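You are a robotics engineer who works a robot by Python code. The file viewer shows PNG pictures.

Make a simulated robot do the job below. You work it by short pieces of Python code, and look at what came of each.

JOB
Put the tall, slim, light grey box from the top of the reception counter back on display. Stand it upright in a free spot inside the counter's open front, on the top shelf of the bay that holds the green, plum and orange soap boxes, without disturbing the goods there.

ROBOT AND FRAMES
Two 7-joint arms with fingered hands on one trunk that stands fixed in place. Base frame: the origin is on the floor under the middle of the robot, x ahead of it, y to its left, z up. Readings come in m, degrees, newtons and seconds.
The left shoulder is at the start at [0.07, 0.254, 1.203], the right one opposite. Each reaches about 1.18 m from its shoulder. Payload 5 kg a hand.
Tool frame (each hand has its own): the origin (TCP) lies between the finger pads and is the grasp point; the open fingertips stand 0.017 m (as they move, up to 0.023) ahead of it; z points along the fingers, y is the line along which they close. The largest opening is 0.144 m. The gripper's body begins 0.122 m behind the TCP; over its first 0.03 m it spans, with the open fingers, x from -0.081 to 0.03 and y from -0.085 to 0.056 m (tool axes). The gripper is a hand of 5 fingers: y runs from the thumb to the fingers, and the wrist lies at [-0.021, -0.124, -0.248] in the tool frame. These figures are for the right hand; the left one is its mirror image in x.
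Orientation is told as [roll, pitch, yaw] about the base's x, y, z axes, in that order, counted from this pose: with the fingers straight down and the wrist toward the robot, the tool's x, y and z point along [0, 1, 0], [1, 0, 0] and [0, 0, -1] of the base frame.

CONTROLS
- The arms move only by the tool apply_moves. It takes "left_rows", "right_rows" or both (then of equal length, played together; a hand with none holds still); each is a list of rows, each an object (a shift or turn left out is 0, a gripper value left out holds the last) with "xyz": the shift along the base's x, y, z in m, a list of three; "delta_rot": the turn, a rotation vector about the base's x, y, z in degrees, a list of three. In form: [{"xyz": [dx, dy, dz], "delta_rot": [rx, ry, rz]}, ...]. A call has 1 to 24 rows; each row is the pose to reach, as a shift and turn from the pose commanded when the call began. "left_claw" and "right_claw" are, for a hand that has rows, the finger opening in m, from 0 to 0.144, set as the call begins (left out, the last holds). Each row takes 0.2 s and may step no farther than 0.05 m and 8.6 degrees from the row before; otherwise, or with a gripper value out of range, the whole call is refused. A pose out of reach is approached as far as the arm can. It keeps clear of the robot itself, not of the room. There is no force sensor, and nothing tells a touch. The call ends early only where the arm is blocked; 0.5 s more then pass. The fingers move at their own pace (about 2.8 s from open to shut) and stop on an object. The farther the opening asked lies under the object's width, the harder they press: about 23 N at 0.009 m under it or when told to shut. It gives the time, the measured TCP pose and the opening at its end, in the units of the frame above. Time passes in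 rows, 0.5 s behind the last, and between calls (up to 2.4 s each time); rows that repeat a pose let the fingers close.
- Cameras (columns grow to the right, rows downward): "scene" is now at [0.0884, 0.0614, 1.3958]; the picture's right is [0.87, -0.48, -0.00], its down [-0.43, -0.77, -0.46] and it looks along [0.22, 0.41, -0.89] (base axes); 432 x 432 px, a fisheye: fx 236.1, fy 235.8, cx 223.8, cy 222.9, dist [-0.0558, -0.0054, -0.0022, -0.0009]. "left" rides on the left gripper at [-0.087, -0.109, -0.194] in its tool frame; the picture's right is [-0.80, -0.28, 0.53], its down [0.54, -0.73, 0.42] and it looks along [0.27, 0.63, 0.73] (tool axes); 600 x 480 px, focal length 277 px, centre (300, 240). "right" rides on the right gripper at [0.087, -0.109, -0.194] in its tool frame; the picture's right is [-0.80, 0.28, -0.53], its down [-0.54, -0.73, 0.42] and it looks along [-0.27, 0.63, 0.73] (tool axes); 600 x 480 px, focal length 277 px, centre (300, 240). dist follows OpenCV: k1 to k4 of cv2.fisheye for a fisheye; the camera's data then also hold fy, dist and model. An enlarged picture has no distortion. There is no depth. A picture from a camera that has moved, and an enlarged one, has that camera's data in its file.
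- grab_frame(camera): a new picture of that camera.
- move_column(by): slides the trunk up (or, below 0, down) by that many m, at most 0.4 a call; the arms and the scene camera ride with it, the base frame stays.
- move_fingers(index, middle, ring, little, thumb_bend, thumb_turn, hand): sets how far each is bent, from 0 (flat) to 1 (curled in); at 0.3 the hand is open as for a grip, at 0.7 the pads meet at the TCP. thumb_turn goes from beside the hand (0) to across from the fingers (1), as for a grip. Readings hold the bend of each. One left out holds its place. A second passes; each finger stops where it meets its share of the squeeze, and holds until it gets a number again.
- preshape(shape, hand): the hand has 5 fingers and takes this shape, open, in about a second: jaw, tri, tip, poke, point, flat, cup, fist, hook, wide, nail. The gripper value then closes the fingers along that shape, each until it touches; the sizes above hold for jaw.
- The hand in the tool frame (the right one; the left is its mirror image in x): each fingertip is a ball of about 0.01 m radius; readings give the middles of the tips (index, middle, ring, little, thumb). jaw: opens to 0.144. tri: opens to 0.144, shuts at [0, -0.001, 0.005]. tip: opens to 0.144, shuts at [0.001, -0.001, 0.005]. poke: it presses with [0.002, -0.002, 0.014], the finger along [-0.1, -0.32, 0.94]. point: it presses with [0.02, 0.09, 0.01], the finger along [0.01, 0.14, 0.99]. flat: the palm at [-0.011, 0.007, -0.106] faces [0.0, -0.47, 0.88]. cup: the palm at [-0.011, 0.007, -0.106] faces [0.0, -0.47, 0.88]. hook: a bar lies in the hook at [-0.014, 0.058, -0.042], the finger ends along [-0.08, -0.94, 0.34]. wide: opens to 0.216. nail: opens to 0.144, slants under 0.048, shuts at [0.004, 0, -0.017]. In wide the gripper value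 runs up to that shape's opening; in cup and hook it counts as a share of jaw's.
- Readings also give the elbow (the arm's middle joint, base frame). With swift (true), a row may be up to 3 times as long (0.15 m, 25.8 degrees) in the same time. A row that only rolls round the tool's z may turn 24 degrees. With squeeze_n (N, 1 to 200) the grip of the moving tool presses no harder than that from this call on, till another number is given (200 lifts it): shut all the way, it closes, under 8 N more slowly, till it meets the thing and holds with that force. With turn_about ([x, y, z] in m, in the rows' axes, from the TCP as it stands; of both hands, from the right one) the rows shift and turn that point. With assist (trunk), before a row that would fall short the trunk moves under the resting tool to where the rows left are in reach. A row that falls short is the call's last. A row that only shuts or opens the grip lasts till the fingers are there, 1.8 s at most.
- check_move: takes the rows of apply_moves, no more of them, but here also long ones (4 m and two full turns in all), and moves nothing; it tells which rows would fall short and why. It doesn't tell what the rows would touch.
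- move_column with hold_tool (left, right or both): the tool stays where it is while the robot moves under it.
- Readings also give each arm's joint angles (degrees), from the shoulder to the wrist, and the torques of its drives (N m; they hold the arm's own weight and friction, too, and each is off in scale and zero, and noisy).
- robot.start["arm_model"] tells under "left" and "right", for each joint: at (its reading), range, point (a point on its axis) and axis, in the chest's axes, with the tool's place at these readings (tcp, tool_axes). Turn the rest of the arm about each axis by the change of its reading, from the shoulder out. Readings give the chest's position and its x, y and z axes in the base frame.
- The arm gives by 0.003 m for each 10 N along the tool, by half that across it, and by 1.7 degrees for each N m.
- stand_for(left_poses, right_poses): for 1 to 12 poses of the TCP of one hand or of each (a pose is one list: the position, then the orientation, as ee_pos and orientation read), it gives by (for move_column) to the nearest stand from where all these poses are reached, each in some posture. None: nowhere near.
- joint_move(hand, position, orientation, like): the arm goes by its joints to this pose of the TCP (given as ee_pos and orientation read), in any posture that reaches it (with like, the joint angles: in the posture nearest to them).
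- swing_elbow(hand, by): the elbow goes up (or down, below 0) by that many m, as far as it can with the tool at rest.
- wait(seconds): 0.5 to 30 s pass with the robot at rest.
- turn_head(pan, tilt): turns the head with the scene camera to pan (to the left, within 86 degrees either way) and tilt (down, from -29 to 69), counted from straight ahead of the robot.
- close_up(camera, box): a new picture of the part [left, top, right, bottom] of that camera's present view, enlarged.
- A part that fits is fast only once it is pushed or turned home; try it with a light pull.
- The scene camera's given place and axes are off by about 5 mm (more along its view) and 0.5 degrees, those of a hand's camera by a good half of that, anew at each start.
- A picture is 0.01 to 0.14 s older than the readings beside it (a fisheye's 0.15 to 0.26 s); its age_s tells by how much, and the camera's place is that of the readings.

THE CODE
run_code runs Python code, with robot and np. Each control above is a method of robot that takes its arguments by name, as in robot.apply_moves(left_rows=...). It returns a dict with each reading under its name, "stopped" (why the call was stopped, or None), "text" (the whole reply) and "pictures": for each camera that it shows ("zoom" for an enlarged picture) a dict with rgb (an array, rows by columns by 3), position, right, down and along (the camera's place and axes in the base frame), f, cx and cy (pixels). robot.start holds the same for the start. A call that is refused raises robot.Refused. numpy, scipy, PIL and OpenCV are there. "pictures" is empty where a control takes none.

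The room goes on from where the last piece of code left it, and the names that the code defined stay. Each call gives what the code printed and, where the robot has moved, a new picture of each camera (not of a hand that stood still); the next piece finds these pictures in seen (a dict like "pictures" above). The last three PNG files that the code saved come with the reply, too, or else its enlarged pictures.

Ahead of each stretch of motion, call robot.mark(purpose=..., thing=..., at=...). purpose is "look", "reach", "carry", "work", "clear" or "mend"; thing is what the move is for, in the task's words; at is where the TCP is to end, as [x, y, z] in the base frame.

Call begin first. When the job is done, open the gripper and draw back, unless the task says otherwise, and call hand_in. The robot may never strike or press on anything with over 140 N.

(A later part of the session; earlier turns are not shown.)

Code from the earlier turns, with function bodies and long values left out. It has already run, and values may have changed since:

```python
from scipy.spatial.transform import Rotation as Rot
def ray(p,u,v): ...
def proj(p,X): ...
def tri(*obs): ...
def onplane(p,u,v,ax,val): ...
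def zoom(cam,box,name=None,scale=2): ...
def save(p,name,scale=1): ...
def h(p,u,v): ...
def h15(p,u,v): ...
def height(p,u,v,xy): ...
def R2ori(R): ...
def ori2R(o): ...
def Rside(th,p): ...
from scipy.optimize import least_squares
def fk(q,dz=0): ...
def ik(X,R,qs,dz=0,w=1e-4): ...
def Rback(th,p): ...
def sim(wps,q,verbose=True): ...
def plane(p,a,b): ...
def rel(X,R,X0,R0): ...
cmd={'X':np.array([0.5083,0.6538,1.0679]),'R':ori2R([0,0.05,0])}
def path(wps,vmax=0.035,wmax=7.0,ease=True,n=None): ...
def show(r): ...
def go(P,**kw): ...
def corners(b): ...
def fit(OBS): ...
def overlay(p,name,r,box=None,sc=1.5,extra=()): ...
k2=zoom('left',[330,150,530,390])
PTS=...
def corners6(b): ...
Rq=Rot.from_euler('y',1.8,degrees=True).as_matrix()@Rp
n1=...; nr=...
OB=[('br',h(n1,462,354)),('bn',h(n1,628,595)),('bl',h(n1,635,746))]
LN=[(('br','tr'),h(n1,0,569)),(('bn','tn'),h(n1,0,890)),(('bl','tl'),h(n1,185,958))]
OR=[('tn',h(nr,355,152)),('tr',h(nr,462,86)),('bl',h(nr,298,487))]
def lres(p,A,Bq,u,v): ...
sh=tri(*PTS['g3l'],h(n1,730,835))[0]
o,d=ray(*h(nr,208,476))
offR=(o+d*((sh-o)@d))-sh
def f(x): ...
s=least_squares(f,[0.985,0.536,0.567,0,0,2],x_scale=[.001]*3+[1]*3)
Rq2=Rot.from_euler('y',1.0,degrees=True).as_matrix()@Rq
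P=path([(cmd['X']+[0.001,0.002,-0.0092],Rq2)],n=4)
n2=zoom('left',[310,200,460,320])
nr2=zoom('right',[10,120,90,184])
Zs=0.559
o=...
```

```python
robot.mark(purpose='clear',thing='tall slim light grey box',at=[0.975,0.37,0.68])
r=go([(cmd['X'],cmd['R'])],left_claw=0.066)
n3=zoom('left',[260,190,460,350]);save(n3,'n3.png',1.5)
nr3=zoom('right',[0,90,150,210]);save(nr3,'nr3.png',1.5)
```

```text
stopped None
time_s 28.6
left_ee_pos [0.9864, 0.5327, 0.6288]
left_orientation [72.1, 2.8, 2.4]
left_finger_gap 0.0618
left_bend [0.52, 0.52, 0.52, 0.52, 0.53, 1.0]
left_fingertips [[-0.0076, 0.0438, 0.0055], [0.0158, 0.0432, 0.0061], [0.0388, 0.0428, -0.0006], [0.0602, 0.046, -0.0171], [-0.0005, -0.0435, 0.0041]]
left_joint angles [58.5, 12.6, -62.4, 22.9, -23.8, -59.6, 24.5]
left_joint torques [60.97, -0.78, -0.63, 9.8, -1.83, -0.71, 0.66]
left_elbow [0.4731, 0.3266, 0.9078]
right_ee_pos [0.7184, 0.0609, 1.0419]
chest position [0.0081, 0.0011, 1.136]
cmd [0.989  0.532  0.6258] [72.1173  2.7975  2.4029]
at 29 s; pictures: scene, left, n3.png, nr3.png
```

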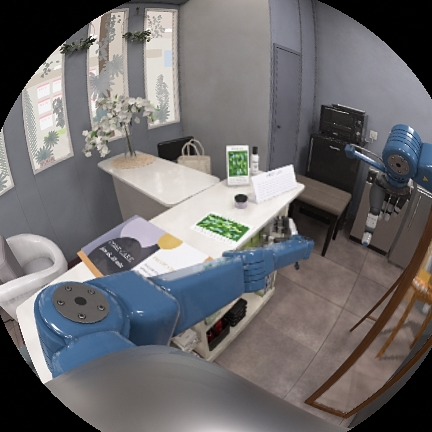

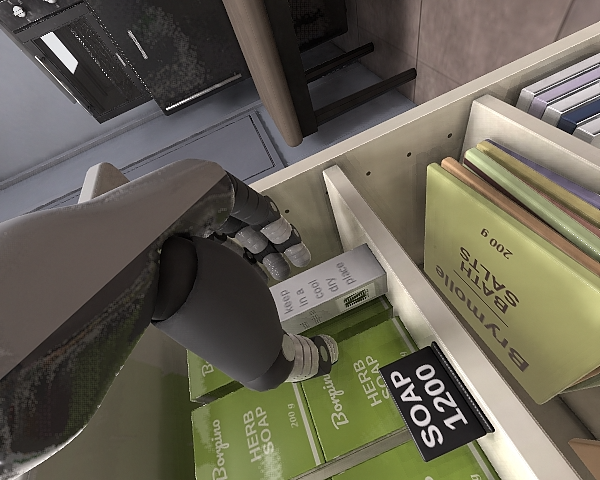

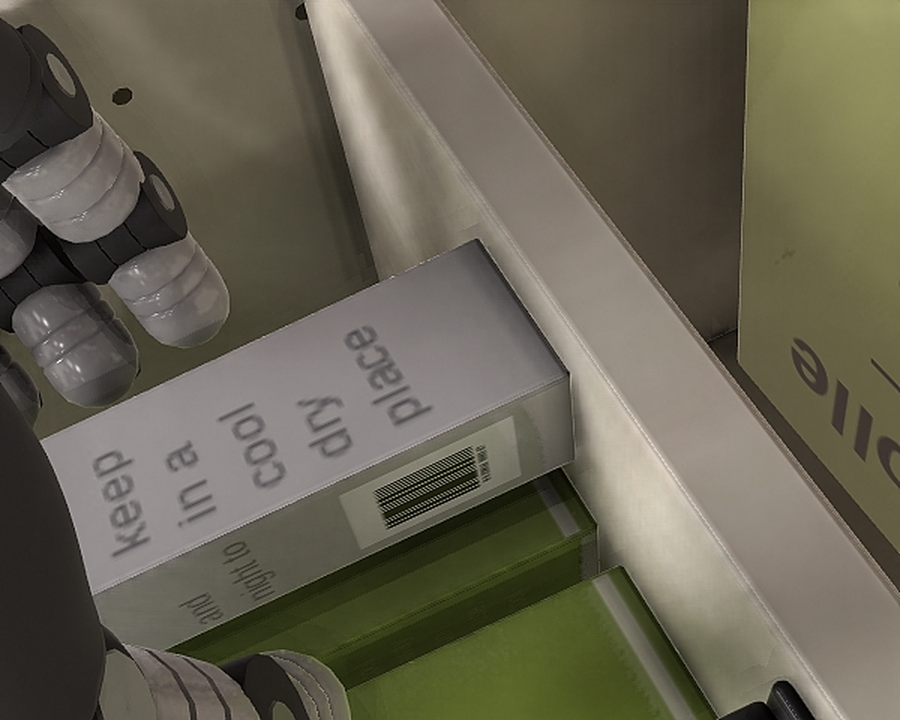

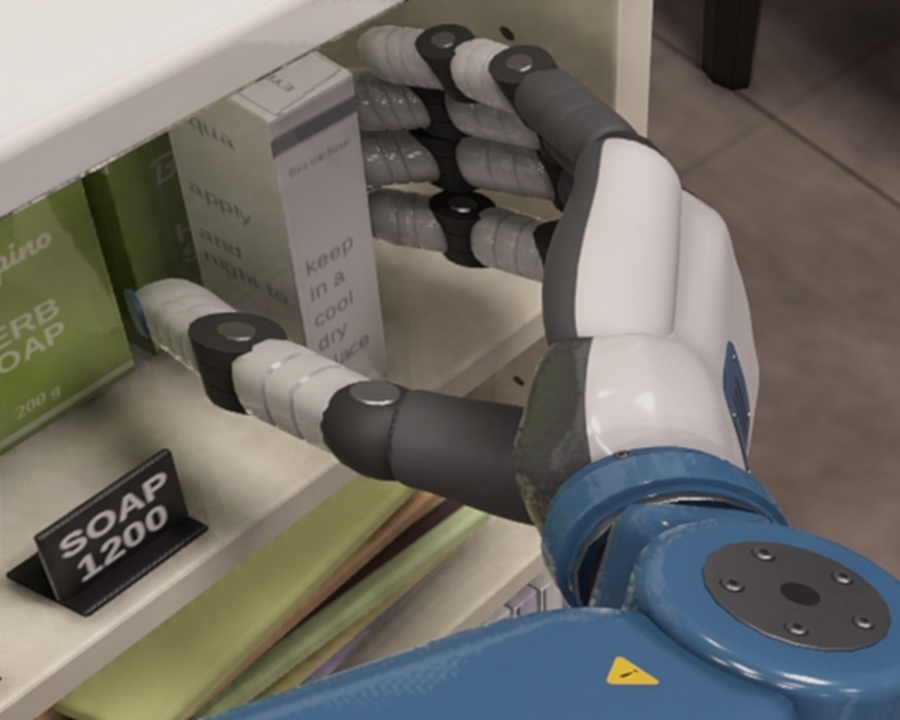

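```python
P=path([([0.990,0.47,0.640],Rq2),([0.975,0.37,0.68],Rq2)],vmax=0.028)
c=robot.check_move(left_rows=[rel(X,R,cmd['X'],cmd['R']) for X,R in P]);print(c['text'])
if c['text'].startswith('every row'):
    r=go(P)
    n4=zoom('left',[260,190,560,430]);save(n4,'n4.png',1.5)
    nr4=zoom('right',[0,60,200,220]);save(nr4,'nr4.png',1.5)
    ns=zoom('scene',[170,150,320,300]);save(ns,'ns.png',2)
```

```text
every row is in reach
left fingertips at the last pose, as now bent (base frame): [[1.015, 0.375, 0.67], [1.016, 0.382, 0.693], [1.017, 0.383, 0.717], [1.022, 0.374, 0.742], [0.929, 0.372, 0.682]]
stopped None
time_s 31.5
left_ee_pos [0.9728, 0.3701, 0.6821]
left_orientation [72.1, 2.8, 2.4]
left_finger_gap 0.0622
left_bend [0.52, 0.52, 0.52, 0.52, 0.53, 1.0]
left_fingertips [[-0.0076, 0.0438, 0.0055], [0.0158, 0.0432, 0.0061], [0.0388, 0.0428, -0.0006], [0.0602, 0.046, -0.0171], [-0.0005, -0.0435, 0.0041]]
left_joint angles [57.4, 9.6, -62.6, 40.9, -22.4, -79.0, 18.2]
left_joint torques [58.96, -2.4, 3.38, 12.17, -2.29, -0.41, 0.49]
left_elbow [0.4724, 0.3021, 0.8958]
right_ee_pos [0.7187, 0.0612, 1.0433]
chest position [0.0082, 0.0004, 1.1355]
cmd [0.975 0.37  0.68 ] [72.1173  2.7975  2.4029]
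at 31 s; pictures: scene, left, n4.png, nr4.png, ns.png
```

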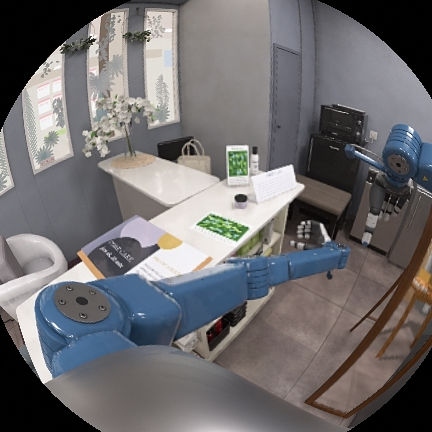

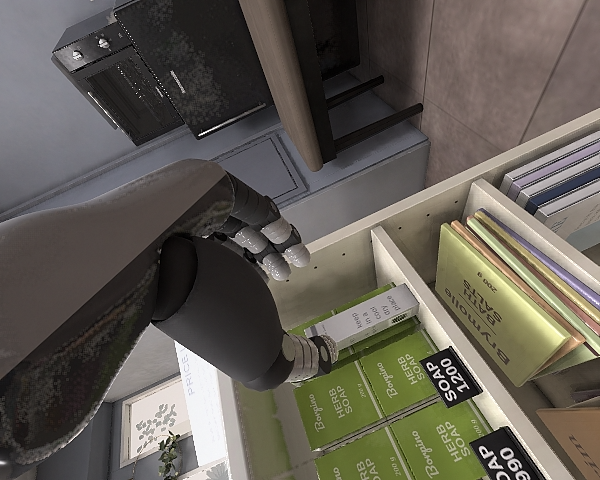

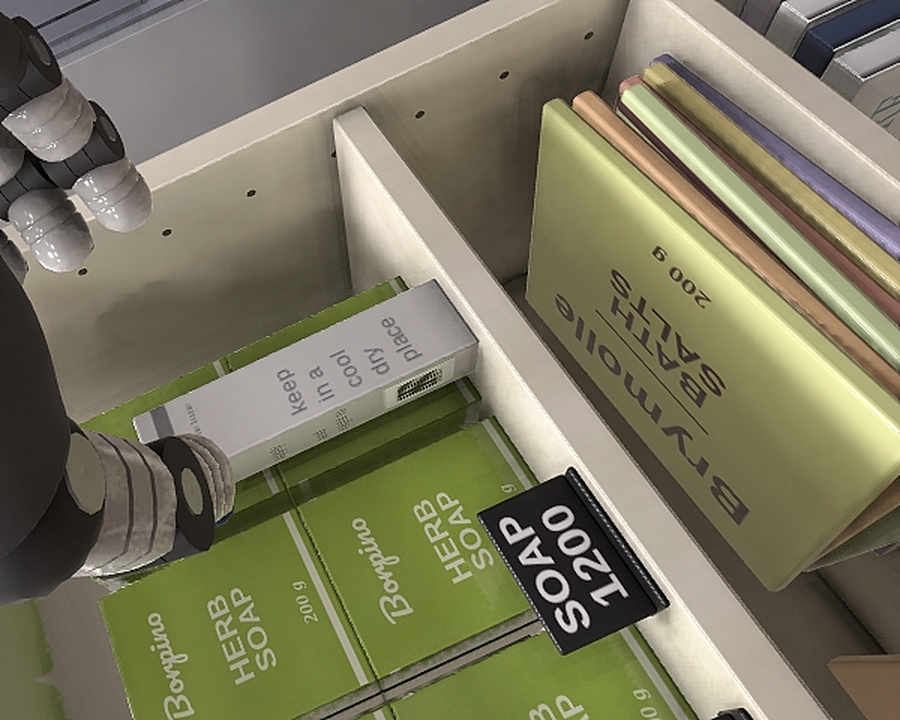

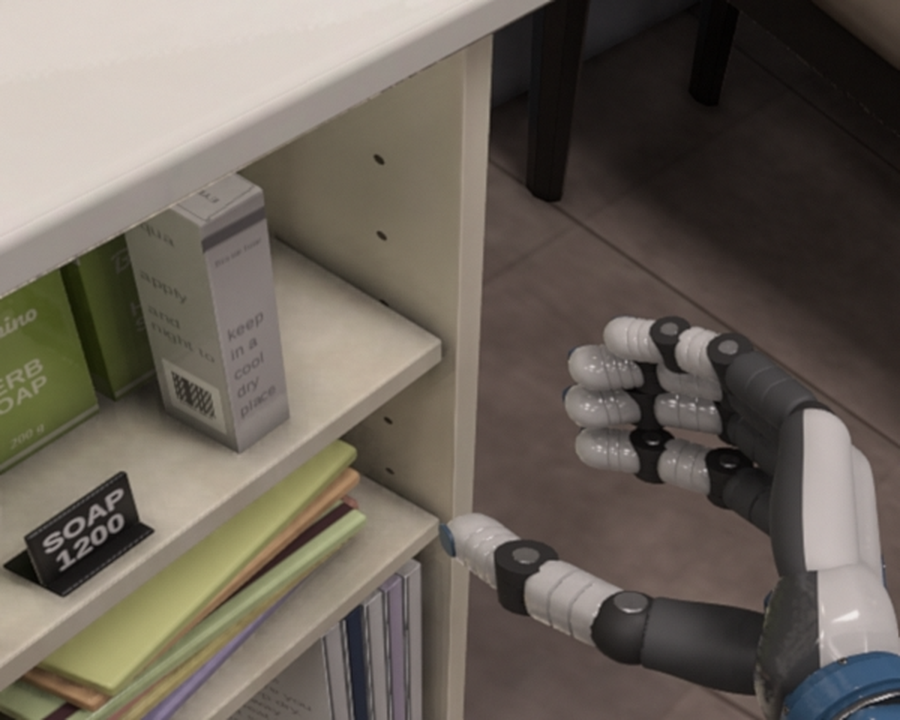

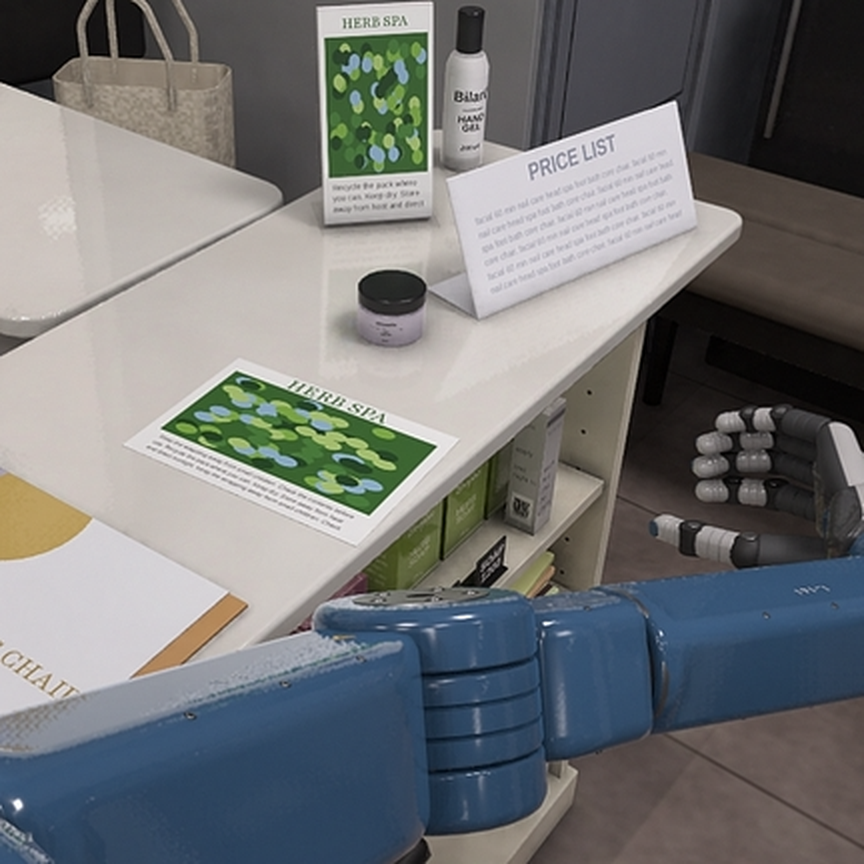

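Request:
hand_in()

```text
Handed in.
```

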